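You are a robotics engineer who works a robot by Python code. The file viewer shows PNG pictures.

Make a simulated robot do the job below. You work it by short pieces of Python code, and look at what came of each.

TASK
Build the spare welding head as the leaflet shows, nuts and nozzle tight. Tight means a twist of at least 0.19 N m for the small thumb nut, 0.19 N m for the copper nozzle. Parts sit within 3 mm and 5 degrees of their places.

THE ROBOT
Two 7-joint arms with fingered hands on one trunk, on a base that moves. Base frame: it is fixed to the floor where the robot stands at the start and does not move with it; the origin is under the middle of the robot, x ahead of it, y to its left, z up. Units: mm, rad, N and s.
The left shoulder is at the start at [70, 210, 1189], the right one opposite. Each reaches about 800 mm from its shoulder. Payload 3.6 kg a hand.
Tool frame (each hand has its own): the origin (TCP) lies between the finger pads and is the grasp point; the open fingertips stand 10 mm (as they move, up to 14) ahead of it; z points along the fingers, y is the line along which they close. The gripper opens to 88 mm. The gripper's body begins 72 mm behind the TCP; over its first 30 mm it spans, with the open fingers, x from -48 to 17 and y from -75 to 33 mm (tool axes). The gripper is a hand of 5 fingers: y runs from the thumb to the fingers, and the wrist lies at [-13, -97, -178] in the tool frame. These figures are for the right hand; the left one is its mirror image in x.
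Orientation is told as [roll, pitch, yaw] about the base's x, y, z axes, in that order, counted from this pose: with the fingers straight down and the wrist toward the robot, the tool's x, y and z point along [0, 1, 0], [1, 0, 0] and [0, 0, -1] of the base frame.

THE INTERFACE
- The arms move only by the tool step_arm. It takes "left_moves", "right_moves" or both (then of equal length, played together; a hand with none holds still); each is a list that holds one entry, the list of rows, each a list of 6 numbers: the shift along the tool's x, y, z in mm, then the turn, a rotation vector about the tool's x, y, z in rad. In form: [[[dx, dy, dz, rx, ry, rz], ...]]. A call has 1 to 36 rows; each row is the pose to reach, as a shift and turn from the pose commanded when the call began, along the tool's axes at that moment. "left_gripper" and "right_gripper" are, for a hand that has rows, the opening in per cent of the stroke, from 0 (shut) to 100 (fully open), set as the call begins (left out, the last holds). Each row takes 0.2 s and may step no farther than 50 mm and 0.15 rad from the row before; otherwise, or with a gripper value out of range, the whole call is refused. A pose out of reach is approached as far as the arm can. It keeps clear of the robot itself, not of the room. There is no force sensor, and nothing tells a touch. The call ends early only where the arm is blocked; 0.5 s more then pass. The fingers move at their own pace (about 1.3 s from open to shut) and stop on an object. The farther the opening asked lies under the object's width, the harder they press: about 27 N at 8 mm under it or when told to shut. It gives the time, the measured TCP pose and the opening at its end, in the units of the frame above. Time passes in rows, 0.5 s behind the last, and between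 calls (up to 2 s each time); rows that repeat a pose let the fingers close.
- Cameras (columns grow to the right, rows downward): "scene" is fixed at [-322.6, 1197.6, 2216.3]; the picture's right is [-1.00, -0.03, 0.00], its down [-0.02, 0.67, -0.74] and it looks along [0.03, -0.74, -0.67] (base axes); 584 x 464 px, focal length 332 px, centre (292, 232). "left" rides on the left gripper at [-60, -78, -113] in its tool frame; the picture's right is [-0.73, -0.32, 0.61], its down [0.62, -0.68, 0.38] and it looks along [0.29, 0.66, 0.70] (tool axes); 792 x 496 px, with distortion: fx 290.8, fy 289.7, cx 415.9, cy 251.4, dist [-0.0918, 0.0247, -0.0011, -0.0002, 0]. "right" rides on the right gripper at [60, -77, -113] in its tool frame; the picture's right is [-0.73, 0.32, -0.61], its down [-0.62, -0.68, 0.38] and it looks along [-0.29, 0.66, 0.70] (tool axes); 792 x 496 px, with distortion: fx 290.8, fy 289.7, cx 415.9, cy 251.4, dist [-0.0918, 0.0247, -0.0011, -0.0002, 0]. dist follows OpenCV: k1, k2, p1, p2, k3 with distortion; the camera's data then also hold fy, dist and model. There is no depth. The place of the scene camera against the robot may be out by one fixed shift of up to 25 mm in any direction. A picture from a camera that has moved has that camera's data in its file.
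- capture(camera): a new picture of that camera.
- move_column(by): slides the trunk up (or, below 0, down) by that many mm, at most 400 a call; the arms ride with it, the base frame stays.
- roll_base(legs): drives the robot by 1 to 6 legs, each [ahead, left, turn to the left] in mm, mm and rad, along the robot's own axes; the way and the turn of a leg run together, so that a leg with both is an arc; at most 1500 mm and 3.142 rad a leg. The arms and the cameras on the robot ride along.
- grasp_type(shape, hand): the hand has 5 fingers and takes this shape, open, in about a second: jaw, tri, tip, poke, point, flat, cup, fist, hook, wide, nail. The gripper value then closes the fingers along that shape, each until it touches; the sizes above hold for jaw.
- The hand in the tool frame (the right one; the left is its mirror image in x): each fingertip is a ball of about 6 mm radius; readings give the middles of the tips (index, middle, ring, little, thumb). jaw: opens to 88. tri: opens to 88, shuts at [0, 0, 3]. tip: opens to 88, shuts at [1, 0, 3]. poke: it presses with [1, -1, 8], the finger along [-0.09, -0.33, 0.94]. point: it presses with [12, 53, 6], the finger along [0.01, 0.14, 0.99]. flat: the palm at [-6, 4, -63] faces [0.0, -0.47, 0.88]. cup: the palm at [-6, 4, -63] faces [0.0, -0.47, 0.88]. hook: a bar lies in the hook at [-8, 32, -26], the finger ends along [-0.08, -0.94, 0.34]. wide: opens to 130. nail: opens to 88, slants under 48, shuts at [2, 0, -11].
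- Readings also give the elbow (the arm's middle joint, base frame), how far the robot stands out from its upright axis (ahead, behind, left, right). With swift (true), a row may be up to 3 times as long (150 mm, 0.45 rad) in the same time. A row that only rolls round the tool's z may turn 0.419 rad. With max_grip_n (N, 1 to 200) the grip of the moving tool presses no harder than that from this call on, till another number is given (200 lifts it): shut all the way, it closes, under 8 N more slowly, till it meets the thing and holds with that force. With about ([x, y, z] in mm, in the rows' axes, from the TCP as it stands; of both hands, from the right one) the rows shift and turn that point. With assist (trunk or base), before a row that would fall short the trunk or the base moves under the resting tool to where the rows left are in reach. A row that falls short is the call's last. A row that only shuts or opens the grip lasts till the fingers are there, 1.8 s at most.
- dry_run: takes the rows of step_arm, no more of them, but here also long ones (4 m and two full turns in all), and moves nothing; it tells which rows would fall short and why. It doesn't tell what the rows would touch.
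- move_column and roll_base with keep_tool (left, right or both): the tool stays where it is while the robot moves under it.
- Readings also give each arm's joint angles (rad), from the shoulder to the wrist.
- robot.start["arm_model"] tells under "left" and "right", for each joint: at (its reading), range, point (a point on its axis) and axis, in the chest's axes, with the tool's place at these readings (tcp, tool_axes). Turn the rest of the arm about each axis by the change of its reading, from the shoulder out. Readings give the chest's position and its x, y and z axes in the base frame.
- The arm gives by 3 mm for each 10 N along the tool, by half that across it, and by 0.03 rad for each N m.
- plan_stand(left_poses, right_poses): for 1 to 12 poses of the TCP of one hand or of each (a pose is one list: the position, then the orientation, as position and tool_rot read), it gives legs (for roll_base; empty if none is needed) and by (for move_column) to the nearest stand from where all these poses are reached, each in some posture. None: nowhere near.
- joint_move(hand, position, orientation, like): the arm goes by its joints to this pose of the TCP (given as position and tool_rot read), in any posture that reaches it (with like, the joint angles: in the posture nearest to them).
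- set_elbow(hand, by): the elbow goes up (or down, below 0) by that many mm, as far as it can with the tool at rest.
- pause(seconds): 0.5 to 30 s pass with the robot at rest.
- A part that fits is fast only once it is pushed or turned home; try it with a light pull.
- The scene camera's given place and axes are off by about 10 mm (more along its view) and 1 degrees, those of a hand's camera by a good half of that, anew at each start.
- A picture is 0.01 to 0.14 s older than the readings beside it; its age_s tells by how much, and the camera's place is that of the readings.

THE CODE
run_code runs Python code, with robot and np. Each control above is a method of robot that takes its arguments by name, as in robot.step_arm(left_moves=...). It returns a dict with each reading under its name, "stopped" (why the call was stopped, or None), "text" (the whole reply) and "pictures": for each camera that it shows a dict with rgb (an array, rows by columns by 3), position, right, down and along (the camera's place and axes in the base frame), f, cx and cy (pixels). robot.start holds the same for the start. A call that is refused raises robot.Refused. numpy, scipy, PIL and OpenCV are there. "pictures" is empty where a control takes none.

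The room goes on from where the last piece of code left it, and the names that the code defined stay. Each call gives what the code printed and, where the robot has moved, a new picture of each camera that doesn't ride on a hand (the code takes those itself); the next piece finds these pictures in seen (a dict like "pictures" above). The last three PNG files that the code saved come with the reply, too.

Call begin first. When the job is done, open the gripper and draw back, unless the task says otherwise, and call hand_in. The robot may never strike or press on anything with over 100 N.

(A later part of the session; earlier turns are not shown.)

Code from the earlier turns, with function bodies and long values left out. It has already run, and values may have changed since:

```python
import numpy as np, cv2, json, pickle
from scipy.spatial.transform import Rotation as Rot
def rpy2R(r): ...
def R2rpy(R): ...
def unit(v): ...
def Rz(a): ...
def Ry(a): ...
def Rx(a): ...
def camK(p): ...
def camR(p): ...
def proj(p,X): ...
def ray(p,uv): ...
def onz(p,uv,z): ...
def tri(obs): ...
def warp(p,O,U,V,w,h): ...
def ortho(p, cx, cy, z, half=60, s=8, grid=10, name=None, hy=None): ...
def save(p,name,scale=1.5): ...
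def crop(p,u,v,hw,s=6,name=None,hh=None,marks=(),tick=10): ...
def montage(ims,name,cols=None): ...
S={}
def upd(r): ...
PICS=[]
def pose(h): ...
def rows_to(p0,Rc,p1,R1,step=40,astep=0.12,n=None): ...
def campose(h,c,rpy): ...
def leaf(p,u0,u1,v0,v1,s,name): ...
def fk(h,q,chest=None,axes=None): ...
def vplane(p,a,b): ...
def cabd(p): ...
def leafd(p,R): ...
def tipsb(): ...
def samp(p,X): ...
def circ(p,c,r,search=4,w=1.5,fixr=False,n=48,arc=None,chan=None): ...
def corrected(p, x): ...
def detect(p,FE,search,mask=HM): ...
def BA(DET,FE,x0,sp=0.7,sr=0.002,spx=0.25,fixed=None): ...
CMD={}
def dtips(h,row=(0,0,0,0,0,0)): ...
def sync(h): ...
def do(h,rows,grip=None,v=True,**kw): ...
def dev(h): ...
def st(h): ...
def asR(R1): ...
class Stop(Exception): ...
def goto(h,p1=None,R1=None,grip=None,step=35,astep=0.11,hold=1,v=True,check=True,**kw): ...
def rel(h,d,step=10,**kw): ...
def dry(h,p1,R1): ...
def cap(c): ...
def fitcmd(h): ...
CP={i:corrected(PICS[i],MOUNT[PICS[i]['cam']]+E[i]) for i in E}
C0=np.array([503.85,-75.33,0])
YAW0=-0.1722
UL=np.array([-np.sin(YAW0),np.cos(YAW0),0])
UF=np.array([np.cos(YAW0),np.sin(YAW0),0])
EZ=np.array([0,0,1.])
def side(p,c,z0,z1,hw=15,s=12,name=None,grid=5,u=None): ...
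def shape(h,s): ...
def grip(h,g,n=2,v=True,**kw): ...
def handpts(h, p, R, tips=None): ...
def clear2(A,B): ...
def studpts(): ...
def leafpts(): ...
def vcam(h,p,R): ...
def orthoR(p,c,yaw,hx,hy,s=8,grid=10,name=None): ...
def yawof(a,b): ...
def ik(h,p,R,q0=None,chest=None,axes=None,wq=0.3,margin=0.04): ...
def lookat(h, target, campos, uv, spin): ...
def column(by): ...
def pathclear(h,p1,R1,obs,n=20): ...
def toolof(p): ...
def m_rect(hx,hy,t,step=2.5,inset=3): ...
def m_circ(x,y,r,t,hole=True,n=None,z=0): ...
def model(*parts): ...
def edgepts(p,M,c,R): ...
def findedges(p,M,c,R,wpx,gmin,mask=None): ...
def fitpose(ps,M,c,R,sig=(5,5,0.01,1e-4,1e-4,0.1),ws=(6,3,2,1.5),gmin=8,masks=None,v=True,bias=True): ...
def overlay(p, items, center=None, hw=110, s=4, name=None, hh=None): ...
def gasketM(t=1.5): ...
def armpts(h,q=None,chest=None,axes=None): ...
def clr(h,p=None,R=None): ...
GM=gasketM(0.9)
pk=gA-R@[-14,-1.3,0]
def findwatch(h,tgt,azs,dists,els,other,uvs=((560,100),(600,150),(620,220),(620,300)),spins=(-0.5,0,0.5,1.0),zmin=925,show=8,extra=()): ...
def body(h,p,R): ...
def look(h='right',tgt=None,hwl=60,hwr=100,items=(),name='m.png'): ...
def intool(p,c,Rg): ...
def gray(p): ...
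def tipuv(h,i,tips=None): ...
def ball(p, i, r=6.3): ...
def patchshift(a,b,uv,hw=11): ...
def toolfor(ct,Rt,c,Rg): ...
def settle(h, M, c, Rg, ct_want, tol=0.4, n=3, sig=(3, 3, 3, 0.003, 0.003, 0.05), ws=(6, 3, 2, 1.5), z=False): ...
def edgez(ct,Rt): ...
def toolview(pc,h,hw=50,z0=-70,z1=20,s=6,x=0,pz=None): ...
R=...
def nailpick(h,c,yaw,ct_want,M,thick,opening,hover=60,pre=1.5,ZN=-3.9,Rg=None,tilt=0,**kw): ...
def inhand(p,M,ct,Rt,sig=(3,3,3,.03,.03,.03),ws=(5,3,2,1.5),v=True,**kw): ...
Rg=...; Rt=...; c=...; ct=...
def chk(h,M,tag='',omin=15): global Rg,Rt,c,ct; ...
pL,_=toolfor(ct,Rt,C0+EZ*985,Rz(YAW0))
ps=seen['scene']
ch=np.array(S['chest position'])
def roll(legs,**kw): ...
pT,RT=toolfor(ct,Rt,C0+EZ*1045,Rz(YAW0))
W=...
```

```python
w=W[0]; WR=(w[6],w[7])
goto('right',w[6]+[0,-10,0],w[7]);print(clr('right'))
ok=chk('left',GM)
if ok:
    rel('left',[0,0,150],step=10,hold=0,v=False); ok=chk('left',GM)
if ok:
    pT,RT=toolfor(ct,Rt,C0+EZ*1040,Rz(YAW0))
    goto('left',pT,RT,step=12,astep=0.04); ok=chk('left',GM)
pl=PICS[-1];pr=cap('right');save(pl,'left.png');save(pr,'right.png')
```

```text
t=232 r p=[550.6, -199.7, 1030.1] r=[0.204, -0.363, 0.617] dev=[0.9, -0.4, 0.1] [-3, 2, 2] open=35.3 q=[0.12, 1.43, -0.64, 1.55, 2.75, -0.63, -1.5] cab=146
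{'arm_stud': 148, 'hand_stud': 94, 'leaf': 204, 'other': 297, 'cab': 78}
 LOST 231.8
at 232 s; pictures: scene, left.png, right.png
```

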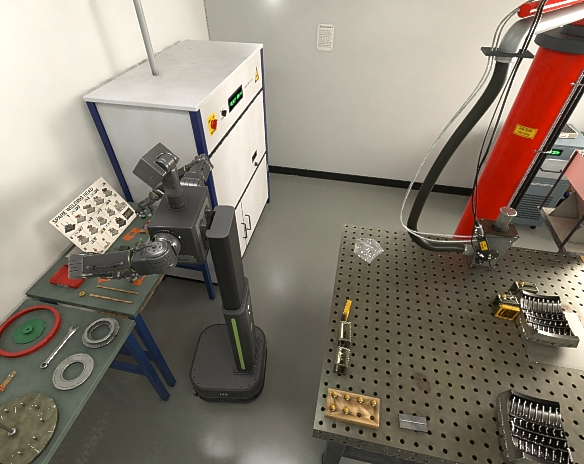

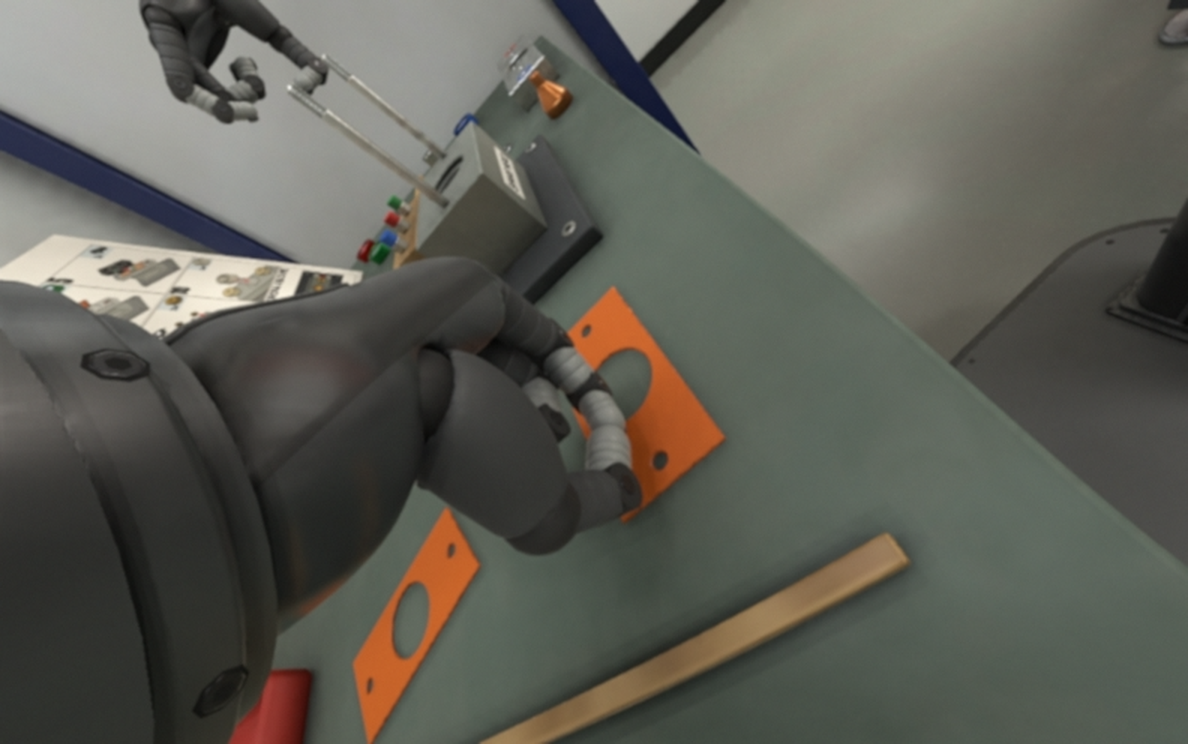

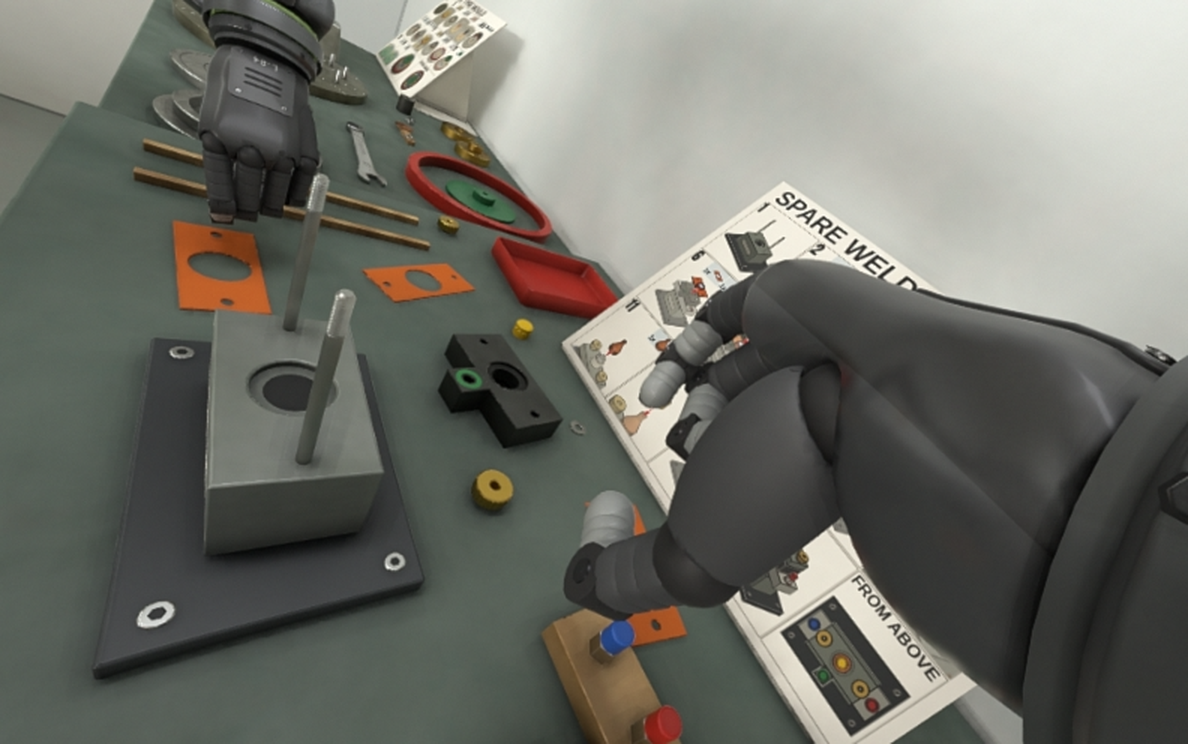

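```python
c,Rg,info=fitpose([pl,pr],GM,np.array([508,110,881.3]),Rz(-0.2),sig=(10,10,.3,1e-4,1e-4,.2),ws=(20,15,10,6,3,2,1.5))
gA=c.copy();gA[2]=881.3;yA=Rot.from_matrix(Rg).as_euler('xyz')[2]
montage([orthoR(CP[i],[595,222,888.3],YAW0,130,50,s=5,grid=10) for i in (2,27,28,21)],'m.png')
for x in (520,580):
    print(dry('right',[x,237,893],[0,0,YAW0])[:330]); print(clr('right',np.array([x,237,893.]),[0,0,YAW0]))
print(robot.plan_stand(right_poses=[[540,237,893,0,0,YAW0],[506,-61,1050,0,0,YAW0],[506,-61,950,0,0,YAW0]])['text'])
```

```text
fit [507.3  105.64 880.67] rpy [-0.0, 0.0, -0.0741] d [-0.7  -4.36 -0.63] {'n': 325, 'inl': 234, 'med': 0.14, 'bias': -0.08}
right hand would fall short: row 12 (row 12: the arm would meet the other arm; short by 25.0 mm and 0.052 rad; the last pose is in reach with the trunk moved by -250.0 mm; with assist the robot looks for a place from which the rows are in reach)
right fingertips at the last pose, as now bent (base frame): [[542.0, 233.0, 903.0],
{'arm_stud': 209, 'hand_stud': 218, 'leaf': 297, 'other': -58, 'cab': 416, 'ik': 0.0, 'q': [0.12, -0.05, -0.84, 1.58, 2.64, 1.36, -2.1]}
right hand would fall short: row 11, 12 (row 11: the arm would meet the other arm; short by 30.0 mm and 0.052 rad; the last pose is in reach with the trunk moved by -250.0 mm; with assist the robot looks for a place from which the rows are in reach)
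right fingertips at the last pose, as now bent (base frame): [[602.0, 234.0, 903
{'arm_stud': 184, 'hand_stud': 219, 'leaf': 253, 'other': -67, 'cab': 445, 'ik': 0.0, 'q': [0.24, -0.14, -0.72, 1.39, 2.68, 1.27, -2.18]}
legs: [[0.0, 75.0, 0.0]]
by: 0.0
at 232 s; pictures: scene, m.png
```

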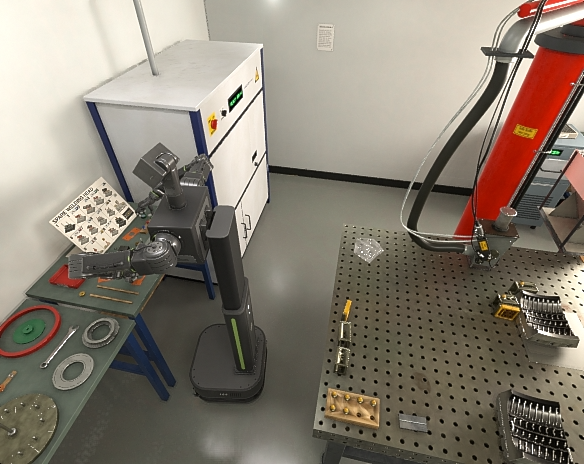

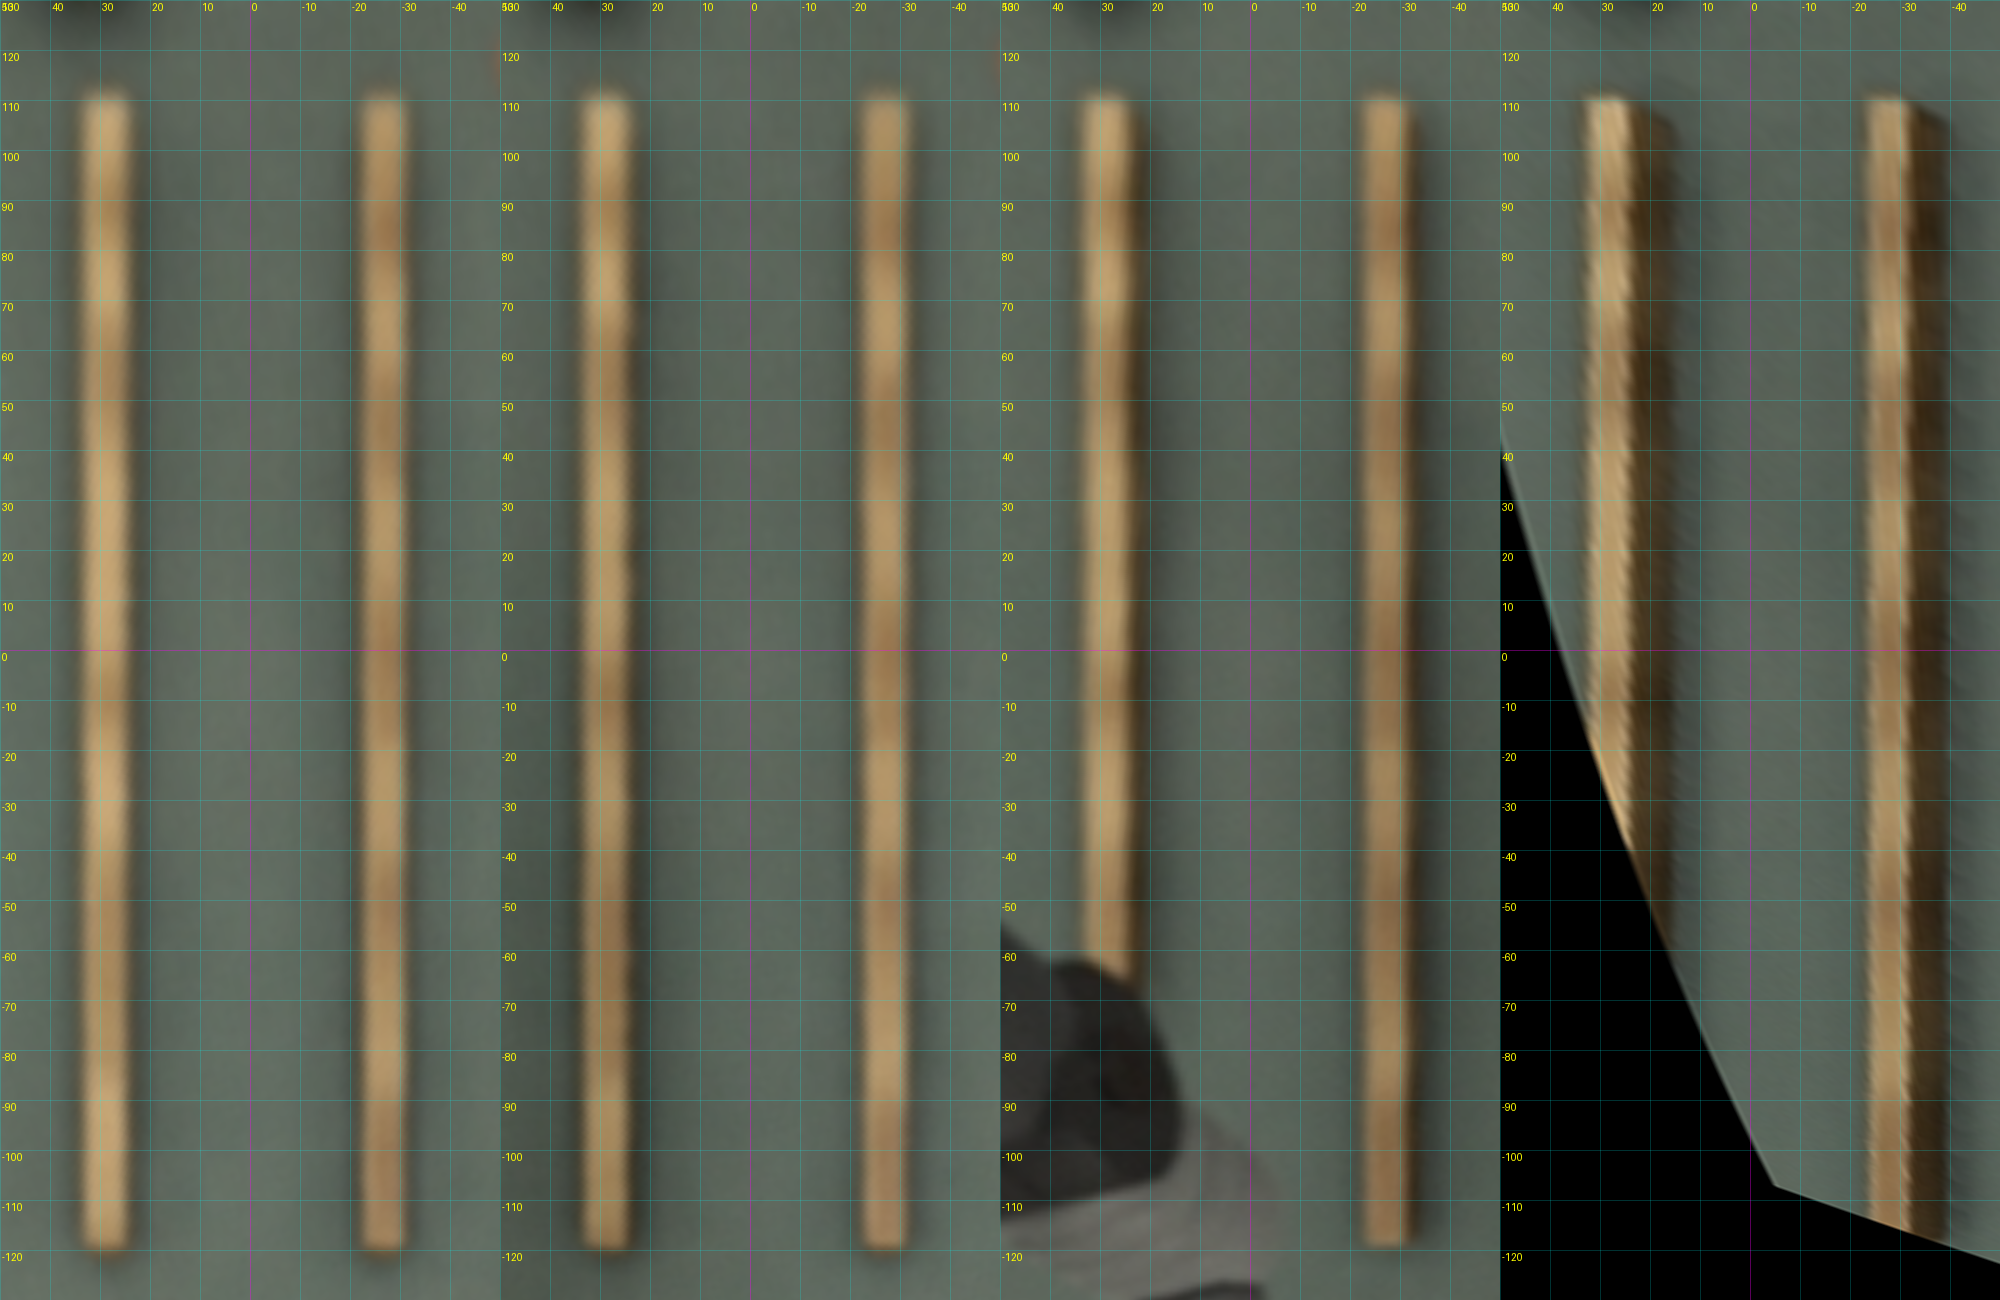

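```python
def path(h,poses,step=10,astep=0.06,hold=1,grip=None,v=True,**kw):
    p0,Rc=CMD[h]; rows=[]; pa,Ra=p0,Rc
    for it in poses:
        pb,Rb=np.array(it[0],float),(Ra if it[1] is None else asR(it[1])); stp=it[2] if len(it)>2 else step
        rv=Rot.from_matrix(Ra.T@Rb).as_rotvec(); n=max(1,int(np.ceil(max(np.linalg.norm(pb-pa)/stp,np.linalg.norm(rv)/astep)-1e-6)))
        for k in range(1,n+1):
            rows.append(np.r_[Rc.T@(pa+(pb-pa)*k/n-p0),Rot.from_matrix(Rc.T@Ra@Rot.from_rotvec(rv*k/n).as_matrix()).as_rotvec()].tolist())
        pa,Ra=pb,Rb
    rows+=[rows[-1]]*hold; assert len(rows)<=36,len(rows)
    t=robot.dry_run(**{h+'_moves':[rows]})['text']
    if 'every row is in reach' not in t: raise Stop(t)
    r=do(h,rows,grip,v,**kw)
    if r['stopped']: raise Stop(r['stopped'])
def G(s): return np.array([595.2,223,889.2])+s*UF
ZNS={'left':-5.0,'right':-3.7}
def touchdown(h,M,ct,Rt,thick,n=3):
    # go on down in small steps till the part's height in the tool frame is that of the nails
    for k in range(n):
        p=cap(h); ct,Rt,c,Rg=inhand(p,M,np.r_[ct[:2],ZNS[h]-thick],Rt,sig=(3,3,3,.004,.004,.03)); n_=-Rt[:,2]; z0=ct[2]+(n_[:2]@ct[:2])/n_[2]
        if z0+thick<ZNS[h]+0.05: break
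        rel(h,[0,0,-1],step=2,hold=1,v=False)
    return ct,Rt
rel('left',[0,0,15],step=10,v=False,grip=40)
p,ct,Rt=nailpick('left',gA,yA-np.pi/2,[-1.5,34.6],GM,0.9,35,hover=30,pre=1.2,ZN=-5.0,Rg=Rz(yA),tilt=-0.012)
ct,Rt=touchdown('left',GM,ct,Rt,0.9)
grip('left',0,n=2,max_grip_n=5)
P0,R_=CMD['left']
rel('left',[0,0,8],step=4,hold=0,v=False)
if chk('left',GM):
    Rn=rpy2R([0,0,YAW0-np.pi/2])@Rx(-0.012); pn=G(-60)-12*UL-Rn@ct
    print(pn)
    path('left',[(P0+EZ*17,None,8),(np.r_[pn[:2],P0[2]+17],Rn,14),(pn+EZ*1.0,None,4)])
    chk('left',GM)
overlay(PICS[-1],[(GM,c,Rg)],hw=180,s=3,name='m.png')
```

```text
settle [-2.61 34.79  0.27] [ 0.01  0.01 -1.57] {'n': 161, 'inl': 137, 'med': 0.12, 'bias': -0.12}
 settle [-2.2  34.65  0.78] [ 0.01  0.01 -1.56] {'n': 159, 'inl': 138, 'med': 0.11, 'bias': -0.07}
 settle [-1.93 34.13  1.06] [ 0.01  0.01 -1.56] {'n': 157, 'inl': 137, 'med': 0.12, 'bias': -0.07}
gap 6.620570260371706
t=238 l p=[509.3, 138.9, 875.8] r=[0.004, -0.015, -1.642] dev=[-0.2, -1.0, 2.2] [-3, -4, 3] open=34.7 q=[1.39, 0.07, -2.46, 1.36, -0.09, 0.14, 1.44]
t=237.5 open=34.7 in tool [-1.57 33.93 -4.64] z0 -4.95 slope dz/dx 0.0029 dz/dy 0.0093 yaw 1.5643 {'n': 139, 'inl': 120, 'med': 0.1, 'bias': -0.07}
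t=238.2 open=35.1 in tool [-1.76 34.02 -5.05] z0 -5.34 slope dz/dx 0.0033 dz/dy 0.0086 yaw 1.5644 {'n': 139, 'inl': 122, 'med': 0.13, 'bias': -0.07}
t=238.7 open=36.4 in tool [-1.59 33.7  -5.37] z0 -5.68 slope dz/dx 0.0041 dz/dy 0.0094 yaw 1.5634 {'n': 137, 'inl': 120, 'med': 0.12, 'bias': -0.07}
open 30.9 [[-1.4, 20.8, -11.2], [7.1, -2.9, -42.2], [20.9, -5.9, -49.2], [30.1, -5.8, -53.7], [-1.2, -20.8, -11.8]] dev [ 1.5 -0.   4. ]
 t=241.2 open=27.7 in tool [-2.09 34.97 -4.12] z0 -5.16 slope dz/dx -0.0373 dz/dy 0.0276 yaw 1.5575 {'n': 145, 'inl': 124, 'med': 0.12, 'bias': 0.01}
[542.07 255.5  884.66]
t=244 l p=[542.3, 255.4, 886.7] r=[0.003, -0.013, -1.738] dev=[0.2, -0.1, 1.0] [-1, -3, 5] open=27.7 q=[1.41, 0.36, -2.41, 1.37, -0.26, 0.4, 1.3]
 t=244.1 open=27.7 in tool [-2.47 34.12 -5.35] z0 -6.14 slope dz/dx -0.0396 dz/dy 0.0203 yaw 1.5741 {'n': 134, 'inl': 119, 'med': 0.16, 'bias': -0.02}
at 244 s; pictures: scene, m.png
```

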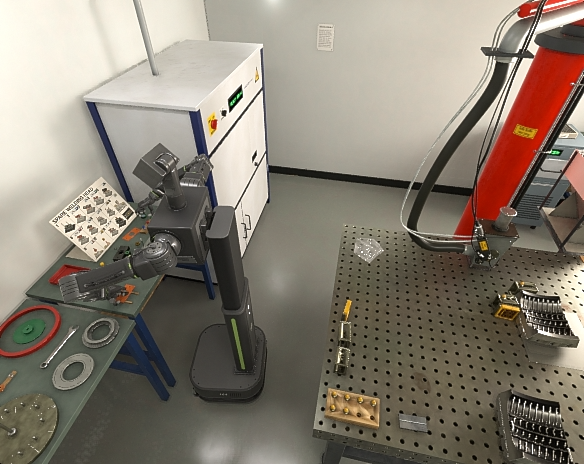

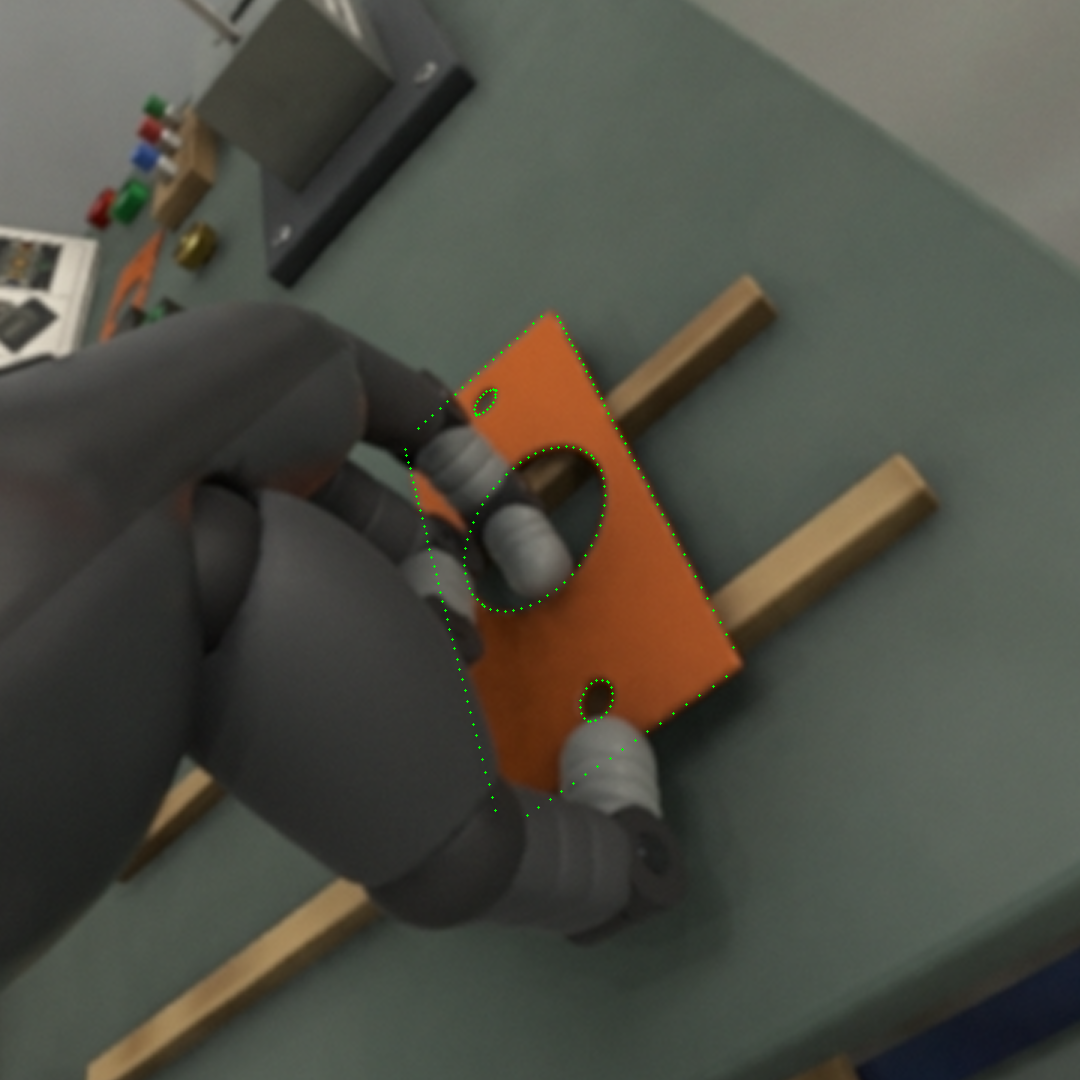

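```python
rel('left',[0,0,-1.5],step=2,hold=1,v=False)
grip('left',41,n=3)
rel('left',[0,0,15],step=6,hold=0,v=False)
rel('left',[0,0,70],step=25)
p=cap('left')
c,Rg,info=fitpose(p,GM,G(-60)-12*UL,Rz(YAW0),sig=(5,5,3,.01,.01,.1),ws=(10,6,3,2,1.5))
gA=c.copy();yA=Rot.from_matrix(Rg).as_euler('xyz')[2]
save(p,'left.png')
shape('right','tri')
for g in (70,62,55,50,45):
    grip('right',g,n=3,max_grip_n=5)
shape('right','jaw')
for g in (70,62,55,50,45):
    grip('right',g,n=3,max_grip_n=5)
```

```text
open 37.0 [[-1.0, 23.8, -10.5], [6.8, -3.6, -39.9], [20.9, -5.3, -47.5], [29.9, -6.7, -51.7], [-0.6, -25.5, -10.5]] dev [ 0.2 -0.4  1.5]
t=248 l p=[542.3, 253.8, 969.8] r=[0.005, -0.013, -1.738] dev=[0.2, -1.7, 0.6] [-2, -5, 5] open=37.0 q=[1.67, 0.4, -2.48, 1.62, -0.24, 0.37, 1.42]
fit [534.9  220.01 889.22] rpy [-0.0034, 0.0021, -0.1612] d [ 0.87 -1.45  0.02] {'n': 209, 'inl': 196, 'med': 0.09, 'bias': 0.19}
open 63.6 [[6.6, 36.7, 2.9], [-6.5, 37.6, 3.1], [-21.1, -5.7, -46.5], [-30.4, -6.5, -52.0], [0.2, -37.1, 3.1]] dev [ 1.2 -0.6  0.1]
open 55.9 [[7.2, 32.5, 3.9], [-6.6, 33.2, 2.7], [-21.1, -5.7, -46.5], [-30.9, -6.7, -51.8], [0.2, -34.1, 2.6]] dev [ 1.2 -0.6  0.1]
open 48.0 [[7.3, 30.4, 3.3], [-6.5, 30.3, 2.8], [-21.2, -6.3, -46.2], [-30.9, -6.7, -51.8], [-0.4, -31.0, 3.3]] dev [ 1.2 -0.6  0.1]
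open 43.9 [[7.7, 28.0, 3.6], [-7.3, 27.8, 2.3], [-21.2, -6.3, -46.2], [-30.9, -6.7, -51.8], [-0.2, -28.6, 1.9]] dev [ 1.2 -0.6  0.1]
open 39.5 [[7.0, 25.7, 2.7], [-7.3, 25.5, 3.0], [-21.2, -6.3, -46.2], [-31.3, -6.8, -51.3], [-1.1, -25.6, 3.0]] dev [ 1.2 -0.6  0.1]
open 63.9 [[4.8, 36.8, 4.4], [-9.4, 38.4, 4.7], [-22.5, 37.1, 0.0], [-35.4, 34.8, -10.3], [-0.1, -37.0, 3.1]] dev [ 1.2 -0.6  0.1]
open 55.9 [[5.3, 34.6, 3.6], [-9.0, 33.7, 4.6], [-23.2, 33.6, -0.2], [-35.1, 32.4, -9.6], [-0.6, -32.1, 2.1]] dev [ 1.2 -0.6  0.1]
open 49.2 [[4.9, 29.2, 3.0], [-9.0, 29.9, 3.0], [-23.0, 31.3, 0.3], [-34.7, 30.4, -9.1], [-0.2, -30.9, 2.8]] dev [ 1.2 -0.6  0.1]
open 43.7 [[5.6, 28.4, 3.2], [-8.7, 28.2, 3.1], [-23.5, 29.4, 0.0], [-36.0, 29.5, -10.2], [0.4, -28.9, 3.2]] dev [ 1.2 -0.6  0.1]
open 39.7 [[4.7, 26.0, 3.7], [-9.2, 25.8, 2.9], [-22.9, 26.6, 0.2], [-36.3, 27.5, -10.1], [-0.3, -25.1, 2.5]] dev [ 1.2 -0.6  0.1]
at 263 s; pictures: scene, left.png
```

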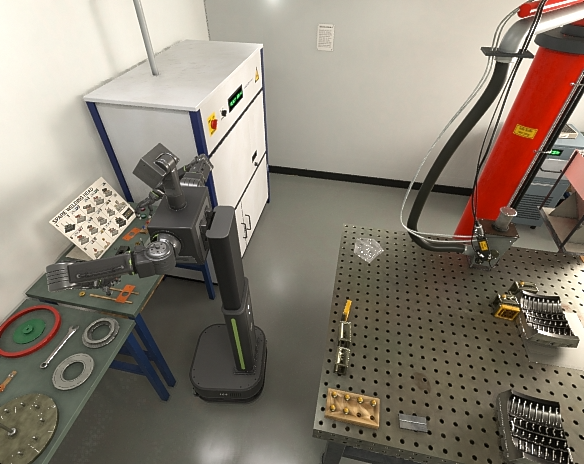

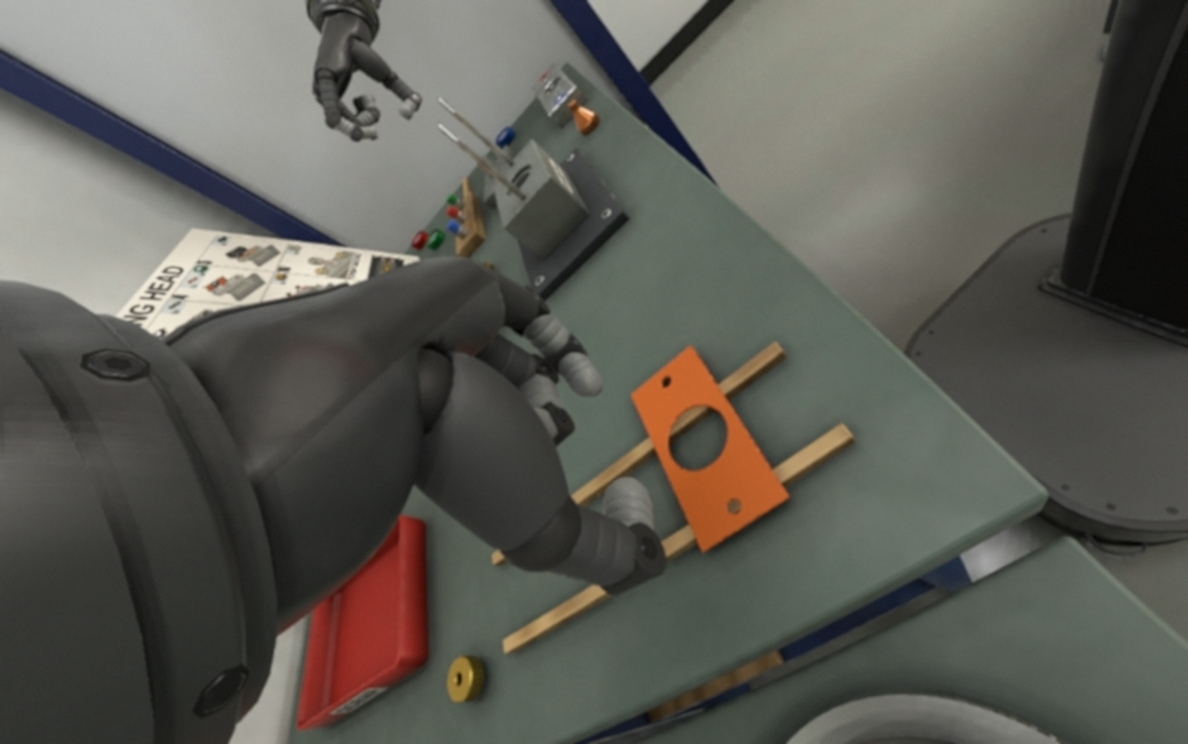

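```python
goto('left',[540,330,1080],[0,0,-1.2],v=False)
goto('left',[520,480,1120],[0,0,-0.6])
shape('right','tri')
goto('right',[540,-190,1100],[0,0,0.2],grip=66/0.88,step=25)
roll([[0,75,0]])
R=rpy2R([0,0,yA]); pk=gA-R@[-14,-0.3,0]; pk[2]=889.2-0.45+3.0
goto('right',[520,0,1110],[0,0,0]);
goto('right',[pk[0],pk[1],1060],R);print(clr('right'))
goto('right',pk+EZ*50,R,step=25);print(clr('right'))
p=cap('right');save(p,'right.png')
c,Rg,info=fitpose(p,GM,gA,Rz(yA),sig=(5,5,3,.003,.003,.1))
```

```text
Traceback (most recent call last):
  File "code51", line 3, in <module>
    goto('left',[520,480,1120],[0,0,-0.6])
    ~~~~^^^^^^^^^^^^^^^^^^^^^^^^^^^^^^^^^^
Stop: left hand would fall short: row 6 (row 6: joint 6, 7 at its end (1 is at the shoulder); short by 8.0 mm and 0.035 rad; another posture of the arm reaches the last pose; with assist the robot looks for a place from which the rows are in reach)
left fingertips at the last pose, as now bent (base frame): [[538.0, 466.0, 1129.0], [520.0, 488.0, 1159.0], [525.0, 502.0, 1166.0], [530.0, 510.0, 1171.0], [497.0, 494.0, 1130.0]]
at 266 s; pictures: scene
```

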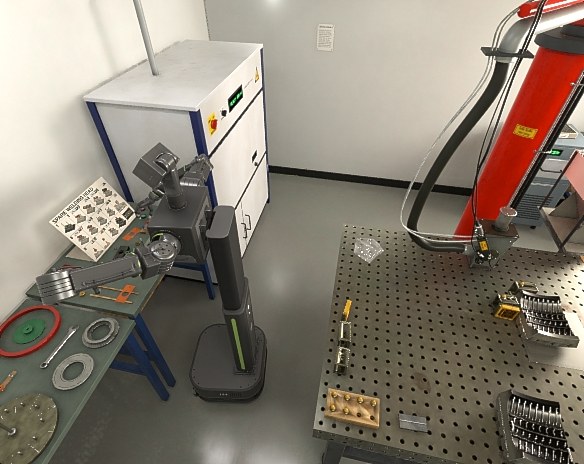

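```python
def jmove(h,p,R,like=None):
    rpy=R2rpy(asR(R)); kw={} if like is None else dict(like=[float(x) for x in like])
    r=upd(robot.joint_move(hand=h,position=[float(x) for x in p],orientation=[float(x) for x in rpy],**kw))
    CMD[h]=fitcmd(h); print(st(h))
    if r['stopped']: raise Stop(r['stopped'])
goto('left',[560,400,1140],[0,0,-1.2])
jmove('left',[560,470,1150],[0,0,-0.6],like=[1.9,1.0,-2.1,2.1,1.0,-0.7,0.8])
shape('right','tri')
goto('right',[540,-190,1100],[0,0,0.2],grip=66/0.88,step=25)
roll([[0,75,0]])
R=rpy2R([0,0,yA]); pk=gA-R@[-14,-0.3,0]; pk[2]=889.2-0.45+3.0
goto('right',[520,0,1110],[0,0,0]);
goto('right',[pk[0],pk[1],1060],R);print(clr('right'))
goto('right',pk+EZ*50,R,step=25);print(clr('right'))
p=cap('right');save(p,'right.png')
c,Rg,info=fitpose(p,GM,gA,Rz(yA),sig=(5,5,3,.003,.003,.1))
```

```text
t=267 l p=[557.5, 401.9, 1139.6] r=[0.003, -0.008, -1.2] dev=[-2.5, 1.9, -0.4] [-6, -6, 0] open=37.0 q=[2.02, 1.13, -2.25, 2.0, -1.12, 0.67, 2.5]
left cmd-meas [1.15 1.02 0.23] [-3.11  0.04  3.59] rms 0.5405901585221008
t=270 l p=[559.1, 468.8, 1149.8] r=[0.002, 0.002, -0.6] dev=[-1.1, -1.0, -0.2] [3, 0, -4] open=37.0 q=[1.88, 1.41, -1.97, 2.14, 1.46, -0.83, 0.17]
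t=273 r p=[540.2, -189.1, 1100.8] r=[-0.001, 0.002, 0.204] dev=[0.2, 0.9, 0.8] [-1, 2, 4] open=66.6 q=[-0.48, 2.41, -0.38, 2.09, 2.14, 0.17, 0.01] cab=252
base [100.0, 272.8, -0.006] None
left cmd-meas [ 0.64  0.7  -0.79] [-1.63  0.7   6.17] rms 0.4761855846191475
right cmd-meas [ 0.8   0.78 -0.26] [-0.25  0.39  0.65] rms 0.6222324325150413
Traceback (most recent call last):
  File "code52", line 13, in <module>
    goto('right',[520,0,1110],[0,0,0]);
    ~~~~^^^^^^^^^^^^^^^^^^^^^^^^^^^^^^
Stop: right hand would fall short: row 3, 4 (row 3: joint 2, 5 at its end (1 is at the shoulder); short by 26.0 mm and 0.052 rad; another posture of the arm reaches the last pose; with assist the robot looks for a place from which the rows are in reach)
right fingertips at the last pose, as now bent (base frame): [[559.0, 7.0, 1106.0], [559.0, -7.0, 1107.0], [514.0, -21.0, 1156.0], [513.0, -30.0, 1162.0], [481.0, 0.0, 1107.0]]
at 275 s; pictures: scene
```

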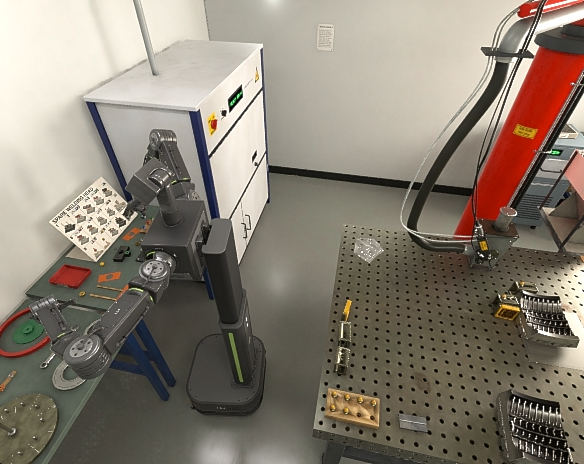

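```python
print(dry('right',[540,-130,1160],[0,-0.15,0.3])[:100])
goto('right',[540,-130,1160],[0,-0.15,0.3])
jmove('right',[540,0,1160],[0,-0.15,0.3],like=[1.1,1.0,-1.35,2.0,0.8,-0.9,0.9])
print(dry('right',[pk[0],pk[1],1000],R)[:300]);print(clr('right',pk,R))
```

```text
every row is in reach
right fingertips at the last pose, as now bent (base frame): [[575.0, -112.0, 
t=277 r p=[539.4, -129.6, 1160.6] r=[0.001, -0.15, 0.297] dev=[-0.6, 0.4, 0.6] [1, 0, -3] open=66.6 q=[0.09, 2.06, -0.56, 2.1, 1.94, -0.17, -0.12] cab=242
right cmd-meas [ 0.48 -0.49  0.47] [-1.63 -0.36 -3.6 ] rms 0.5716812182562769
t=279 r p=[539.5, 0.4, 1159.3] r=[0.002, -0.15, 0.303] dev=[-0.5, 0.5, -0.5] [2, 0, 4] open=66.6 q=[0.66, 1.52, -0.74, 2.37, 1.0, -0.88, 0.72] cab=218
every row is in reach
right fingertips at the last pose, as now bent (base frame): [[577.0, 234.0, 996.0], [575.0, 221.0, 997.0], [528.0, 214.0, 1046.0], [526.0, 205.0, 1052.0], [498.0, 240.0, 997.0]]
{'arm_stud': 118, 'hand_stud': 216, 'leaf': 278, 'other': 260, 'cab': 399, 'ik': 0.0, 'q': [1.05, 0.39, -1.92, 1.77, 0.3, -1.37, 1.94]}
at 279 s; pictures: scene
```

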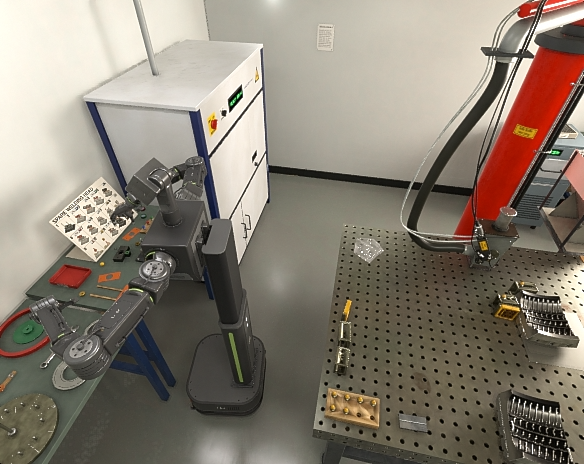

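```python
goto('right',[530,170,1090],[0,0,0.1],v=False)
goto('right',pk+EZ*60,R);print(clr('right'))
goto('right',pk+EZ*12,R,step=16,hold=2)
p,ct,Rt=settle('right',GM,gA,Rz(yA),np.array([-14,-0.3,0]))
overlay(p,[(GM,*fitpose(p,GM,gA,Rz(yA),sig=(3,3,3,.003,.003,.05))[:2])],hw=150,s=3.5,name='m.png')
```

```text
t=283 r p=[536.7, 237.4, 953.1] r=[0.0, 0.002, -0.162] dev=[-0.7, 3.6, 1.4] [0, 2, -1] open=66.6 q=[1.35, 0.35, -2.07, 1.94, 0.51, -1.41, 2.1] cab=482
{'arm_stud': 175, 'hand_stud': 216, 'leaf': 290, 'other': 235, 'cab': 413}
t=284 r p=[538.7, 235.2, 904.1] r=[0.0, 0.001, -0.162] dev=[1.3, 1.4, 0.4] [0, 1, -1] open=66.6 q=[1.31, 0.28, -2.18, 1.82, 0.46, -1.31, 2.18] cab=506
 settle [-15.42   1.23  15.43] [-0. -0. -0.] {'n': 127, 'inl': 125, 'med': 0.09, 'bias': 0.09}
 settle [-13.75  -0.62  15.93] [-0. -0.  0.] {'n': 130, 'inl': 128, 'med': 0.08, 'bias': 0.08}
 settle [-13.22  -1.23  15.61] [-0. -0. -0.] {'n': 131, 'inl': 129, 'med': 0.1, 'bias': 0.12}
fit [536.   220.58 888.93] rpy [-0.0005, 0.0005, -0.1614] d [ 1.1   0.58 -0.29] {'n': 131, 'inl': 129, 'med': 0.1, 'bias': 0.12}
at 285 s; pictures: scene, m.png
```

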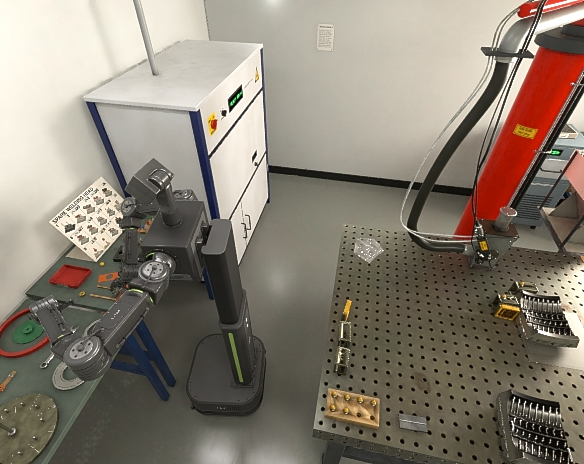

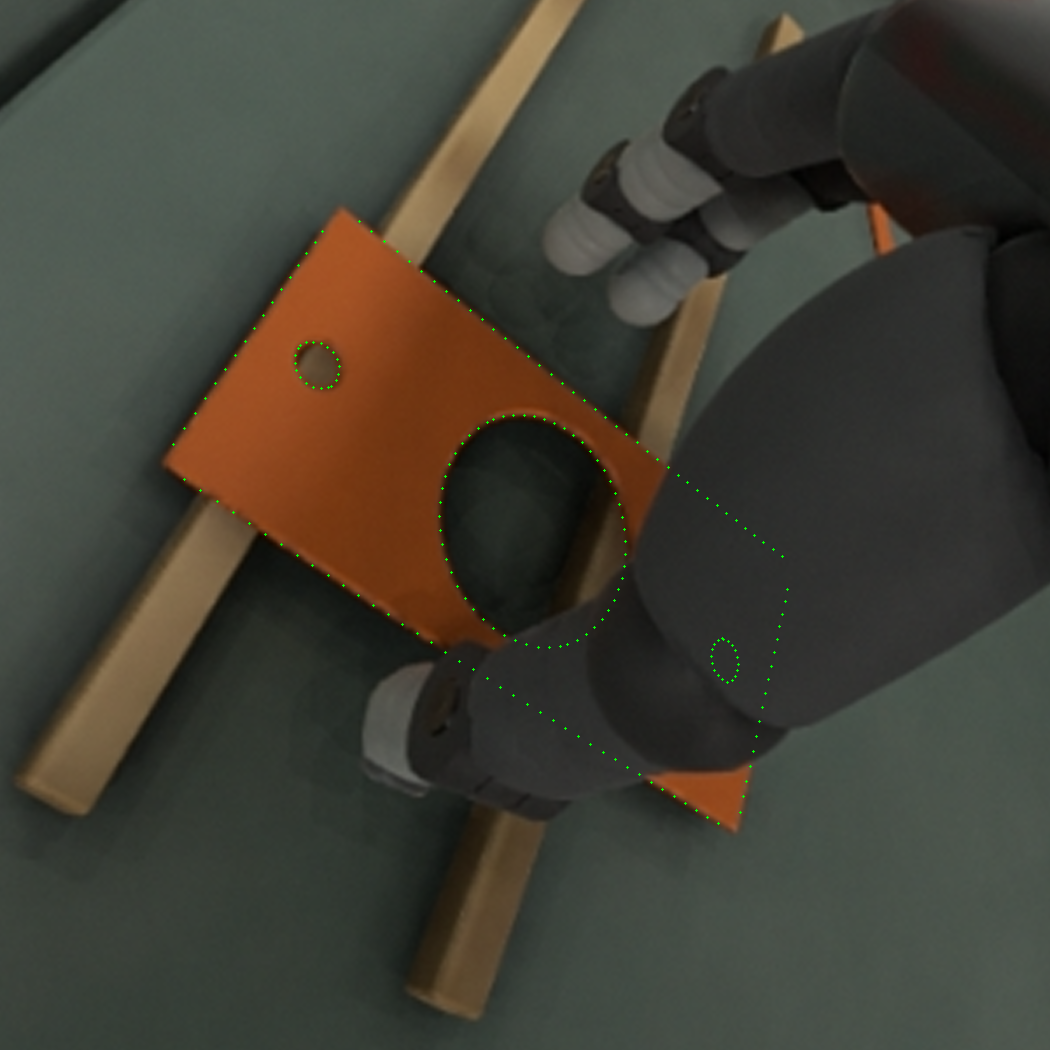

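```python
rel('right',[0,0,-12.5],step=4,hold=2,grip=56/0.88,v=False)
p=cap('right');ct,Rt,c,Rg=inhand(p,GM,np.r_[ct[:2],3],Rt,sig=(3,3,3,.004,.004,.03))
d=ct[2]-2.0
if abs(d)>0.5:
    rel('right',[0,0,-d],step=2,hold=2,v=False);p=cap('right');ct,Rt,c,Rg=inhand(p,GM,ct,Rt,sig=(3,3,3,.004,.004,.03))
grip('right',0,n=4,max_grip_n=6)
chk('right',GM)
for d,stp in [([0,0,5],3),([0,0,4],2),([0,0,-4],2),([-16,0,0],4),([16,0,0],8),([0,0,8],8),([0,0,-8],8),([-25,0,0],25),([25,0,0],25)]:
    rel('right',d,step=stp,hold=0,v=False)
    if not chk('right',GM,str(d),30): break
overlay(PICS[-1],[(GM,c,Rg)],hw=130,s=4,name='m.png')
```

```text
t=286.7 open=56.1 in tool [-12.44  -0.45   3.02] z0 3.05 slope dz/dx 0.0022 dz/dy -0.0027 yaw -0.0003 {'n': 122, 'inl': 119, 'med': 0.1, 'bias': 0.11}
t=287.4 open=56.1 in tool [-12.26  -0.24   2.04] z0 2.07 slope dz/dx 0.0022 dz/dy -0.0025 yaw -0.0003 {'n': 122, 'inl': 119, 'med': 0.11, 'bias': 0.09}
open 29.6 [[7.4, 19.0, 3.1], [-7.5, 18.9, 2.1], [-20.9, -6.2, -52.1], [-29.7, -6.8, -57.0], [1.2, -17.4, 0.6]] dev [-0.5  0.2  1.3]
 t=289.2 open=29.6 in tool [-13.52  -0.26   1.88] z0 1.90 slope dz/dx 0.0015 dz/dy -0.0047 yaw -0.0179 {'n': 14, 'inl': 14, 'med': 0.04, 'bias': -0.03}
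[0, 0, 5] LOST 290.2
at 290 s; pictures: scene, m.png
```

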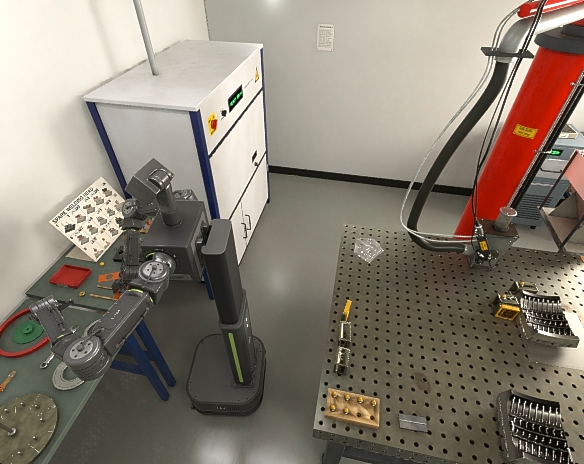

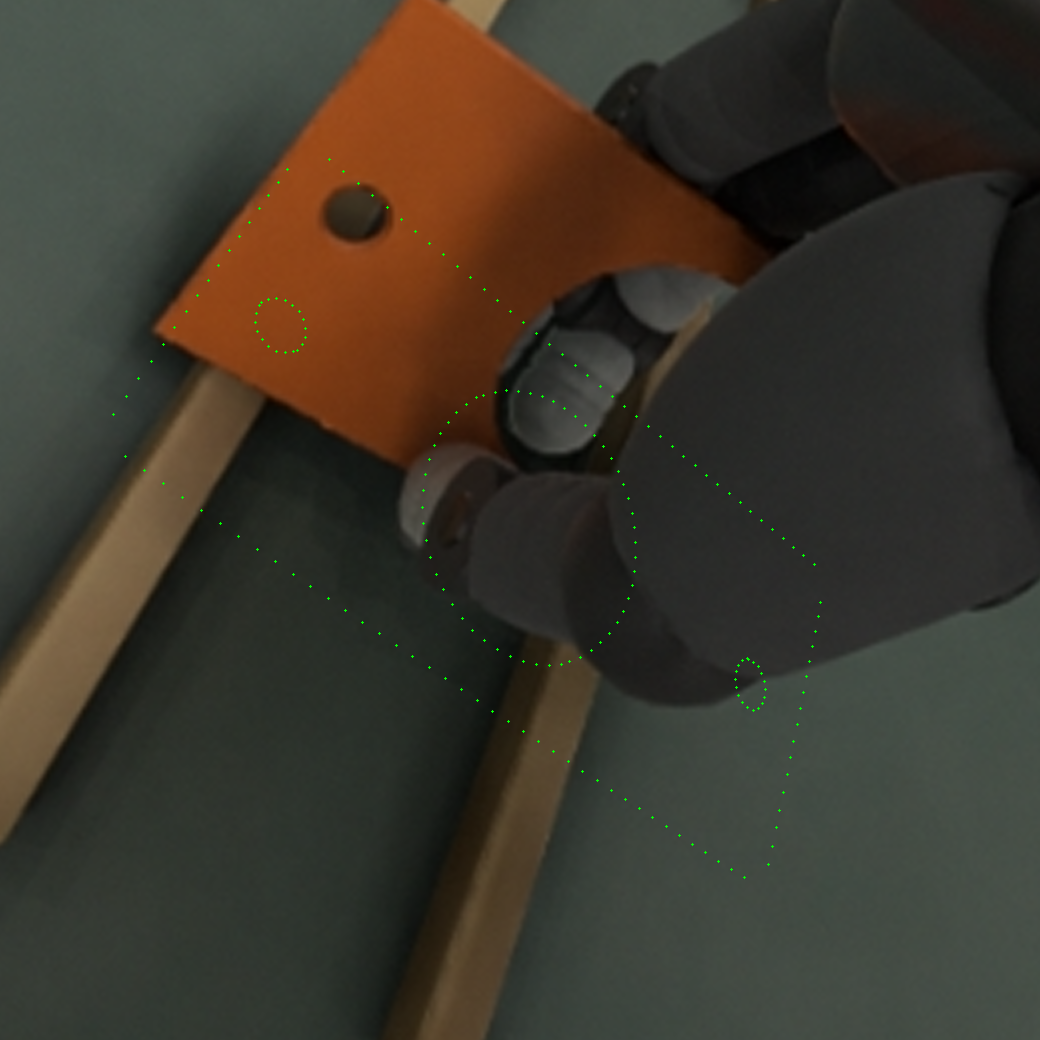

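```python
P_,R_=CMD['right']
W=findwatch('left',P_+EZ*6,[YAW0+np.pi/2,YAW0+np.pi/2+0.25],[150,190],[0.3,0.45,0.6],[body('right',P_,R_),body('right',P_+EZ*60,R_)],uvs=((560,120),(600,150),(620,200)),spins=(0,0.4,0.8),show=10,zmin=930)
```

```text
0 58 (1.6485963267948966, 190, 0.6, (600, 150), 0.4) [634.82 310.09 941.6 ] [ 0.18 -0.36 -1.26] [ 1.33  0.56 -2.13  1.48  1.11  0.14  0.05]
1 56 (1.6485963267948966, 190, 0.6, (620, 200), 0.4) [631.35 299.01 950.6 ] [ 0.08 -0.49 -1.23] [ 1.33  0.54 -2.18  1.43  1.01  0.34  0.25]
2 55 (1.3985963267948966, 190, 0.6, (600, 150), 0.4) [651.03 283.83 941.6 ] [ 0.18 -0.36 -1.51] [ 0.88  0.47 -1.3   1.2   2.02 -0.63 -1.46]
3 54 (1.6485963267948966, 190, 0.6, (560, 120), 0.4) [632.95 313.57 934.91] [ 0.26 -0.23 -1.34] [ 1.2   0.6  -1.9   1.5   1.54 -0.13 -0.62]
4 52 (1.3985963267948966, 190, 0.6, (620, 200), 0.4) [644.93 273.96 950.6 ] [ 0.08 -0.49 -1.48] [ 1.34  0.37 -2.23  1.13  0.49  0.6   0.76]
5 49 (1.6485963267948966, 190, 0.3, (600, 150), 0.8) [629.41 306.57 957.58] [ 0.57 -0.68 -1.63] [ 1.14  0.61 -2.03  1.36  0.88  0.63 -0.14]
6 48 (1.3985963267948966, 190, 0.6, (560, 120), 0.4) [650.08 287.67 934.91] [ 0.26 -0.23 -1.59] [ 1.09  0.48 -1.66  1.24  2.18 -0.48 -1.51]
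7 45 (1.6485963267948966, 190, 0.3, (560, 120), 0.8) [630.77 308.17 950.11] [ 0.65 -0.53 -1.67] [ 1.1   0.64 -1.93  1.43  0.83  0.44 -0.26]
8 45 (1.3985963267948966, 190, 0.3, (600, 150), 0.8) [644.93 281.76 957.58] [ 0.57 -0.68 -1.88] [ 1.23  0.39 -2.22  1.02  0.7   0.93  0.17]
9 43 (1.6485963267948966, 190, 0.3, (620, 200), 0.8) [620.73 299.06 966.74] [ 0.52 -0.81 -1.68] [ 1.14  0.57 -2.07  1.27  0.82  0.81  0.01]
at 290 s; pictures: none, as the robot has not moved
```

```python
w=W[5]
goto('left',w[6]+[0,50,110],w[7],v=False);goto('left',w[6]+[0,0,3],w[7],step=25)
pl=cap('left');pr=cap('right')
montage([toolview(pl,'right',hw=55,z0=-60,z1=25,s=9,x=7,pz=toolof(pr)),overlay(pl,[],center=CMD['right'][0],hw=110,s=3.6)],'m.png')
print(S['right_opening'],S['right_fingertips'])
```

```text
t=296 l p=[629.1, 307.7, 960.7] r=[0.573, -0.675, -1.638] dev=[-0.3, 1.1, 0.1] [2, 0, -3] open=37.0 q=[0.47, 0.56, -0.89, 1.37, 2.38, -0.59, -2.22]
5.9 [[6.8, 5.3, 2.4], [-7.4, 6.0, 2.4], [-20.8, -3.9, -55.7], [-31.4, -4.7, -58.7], [1.1, -5.8, 0.9]]
at 296 s; pictures: scene, m.png
```

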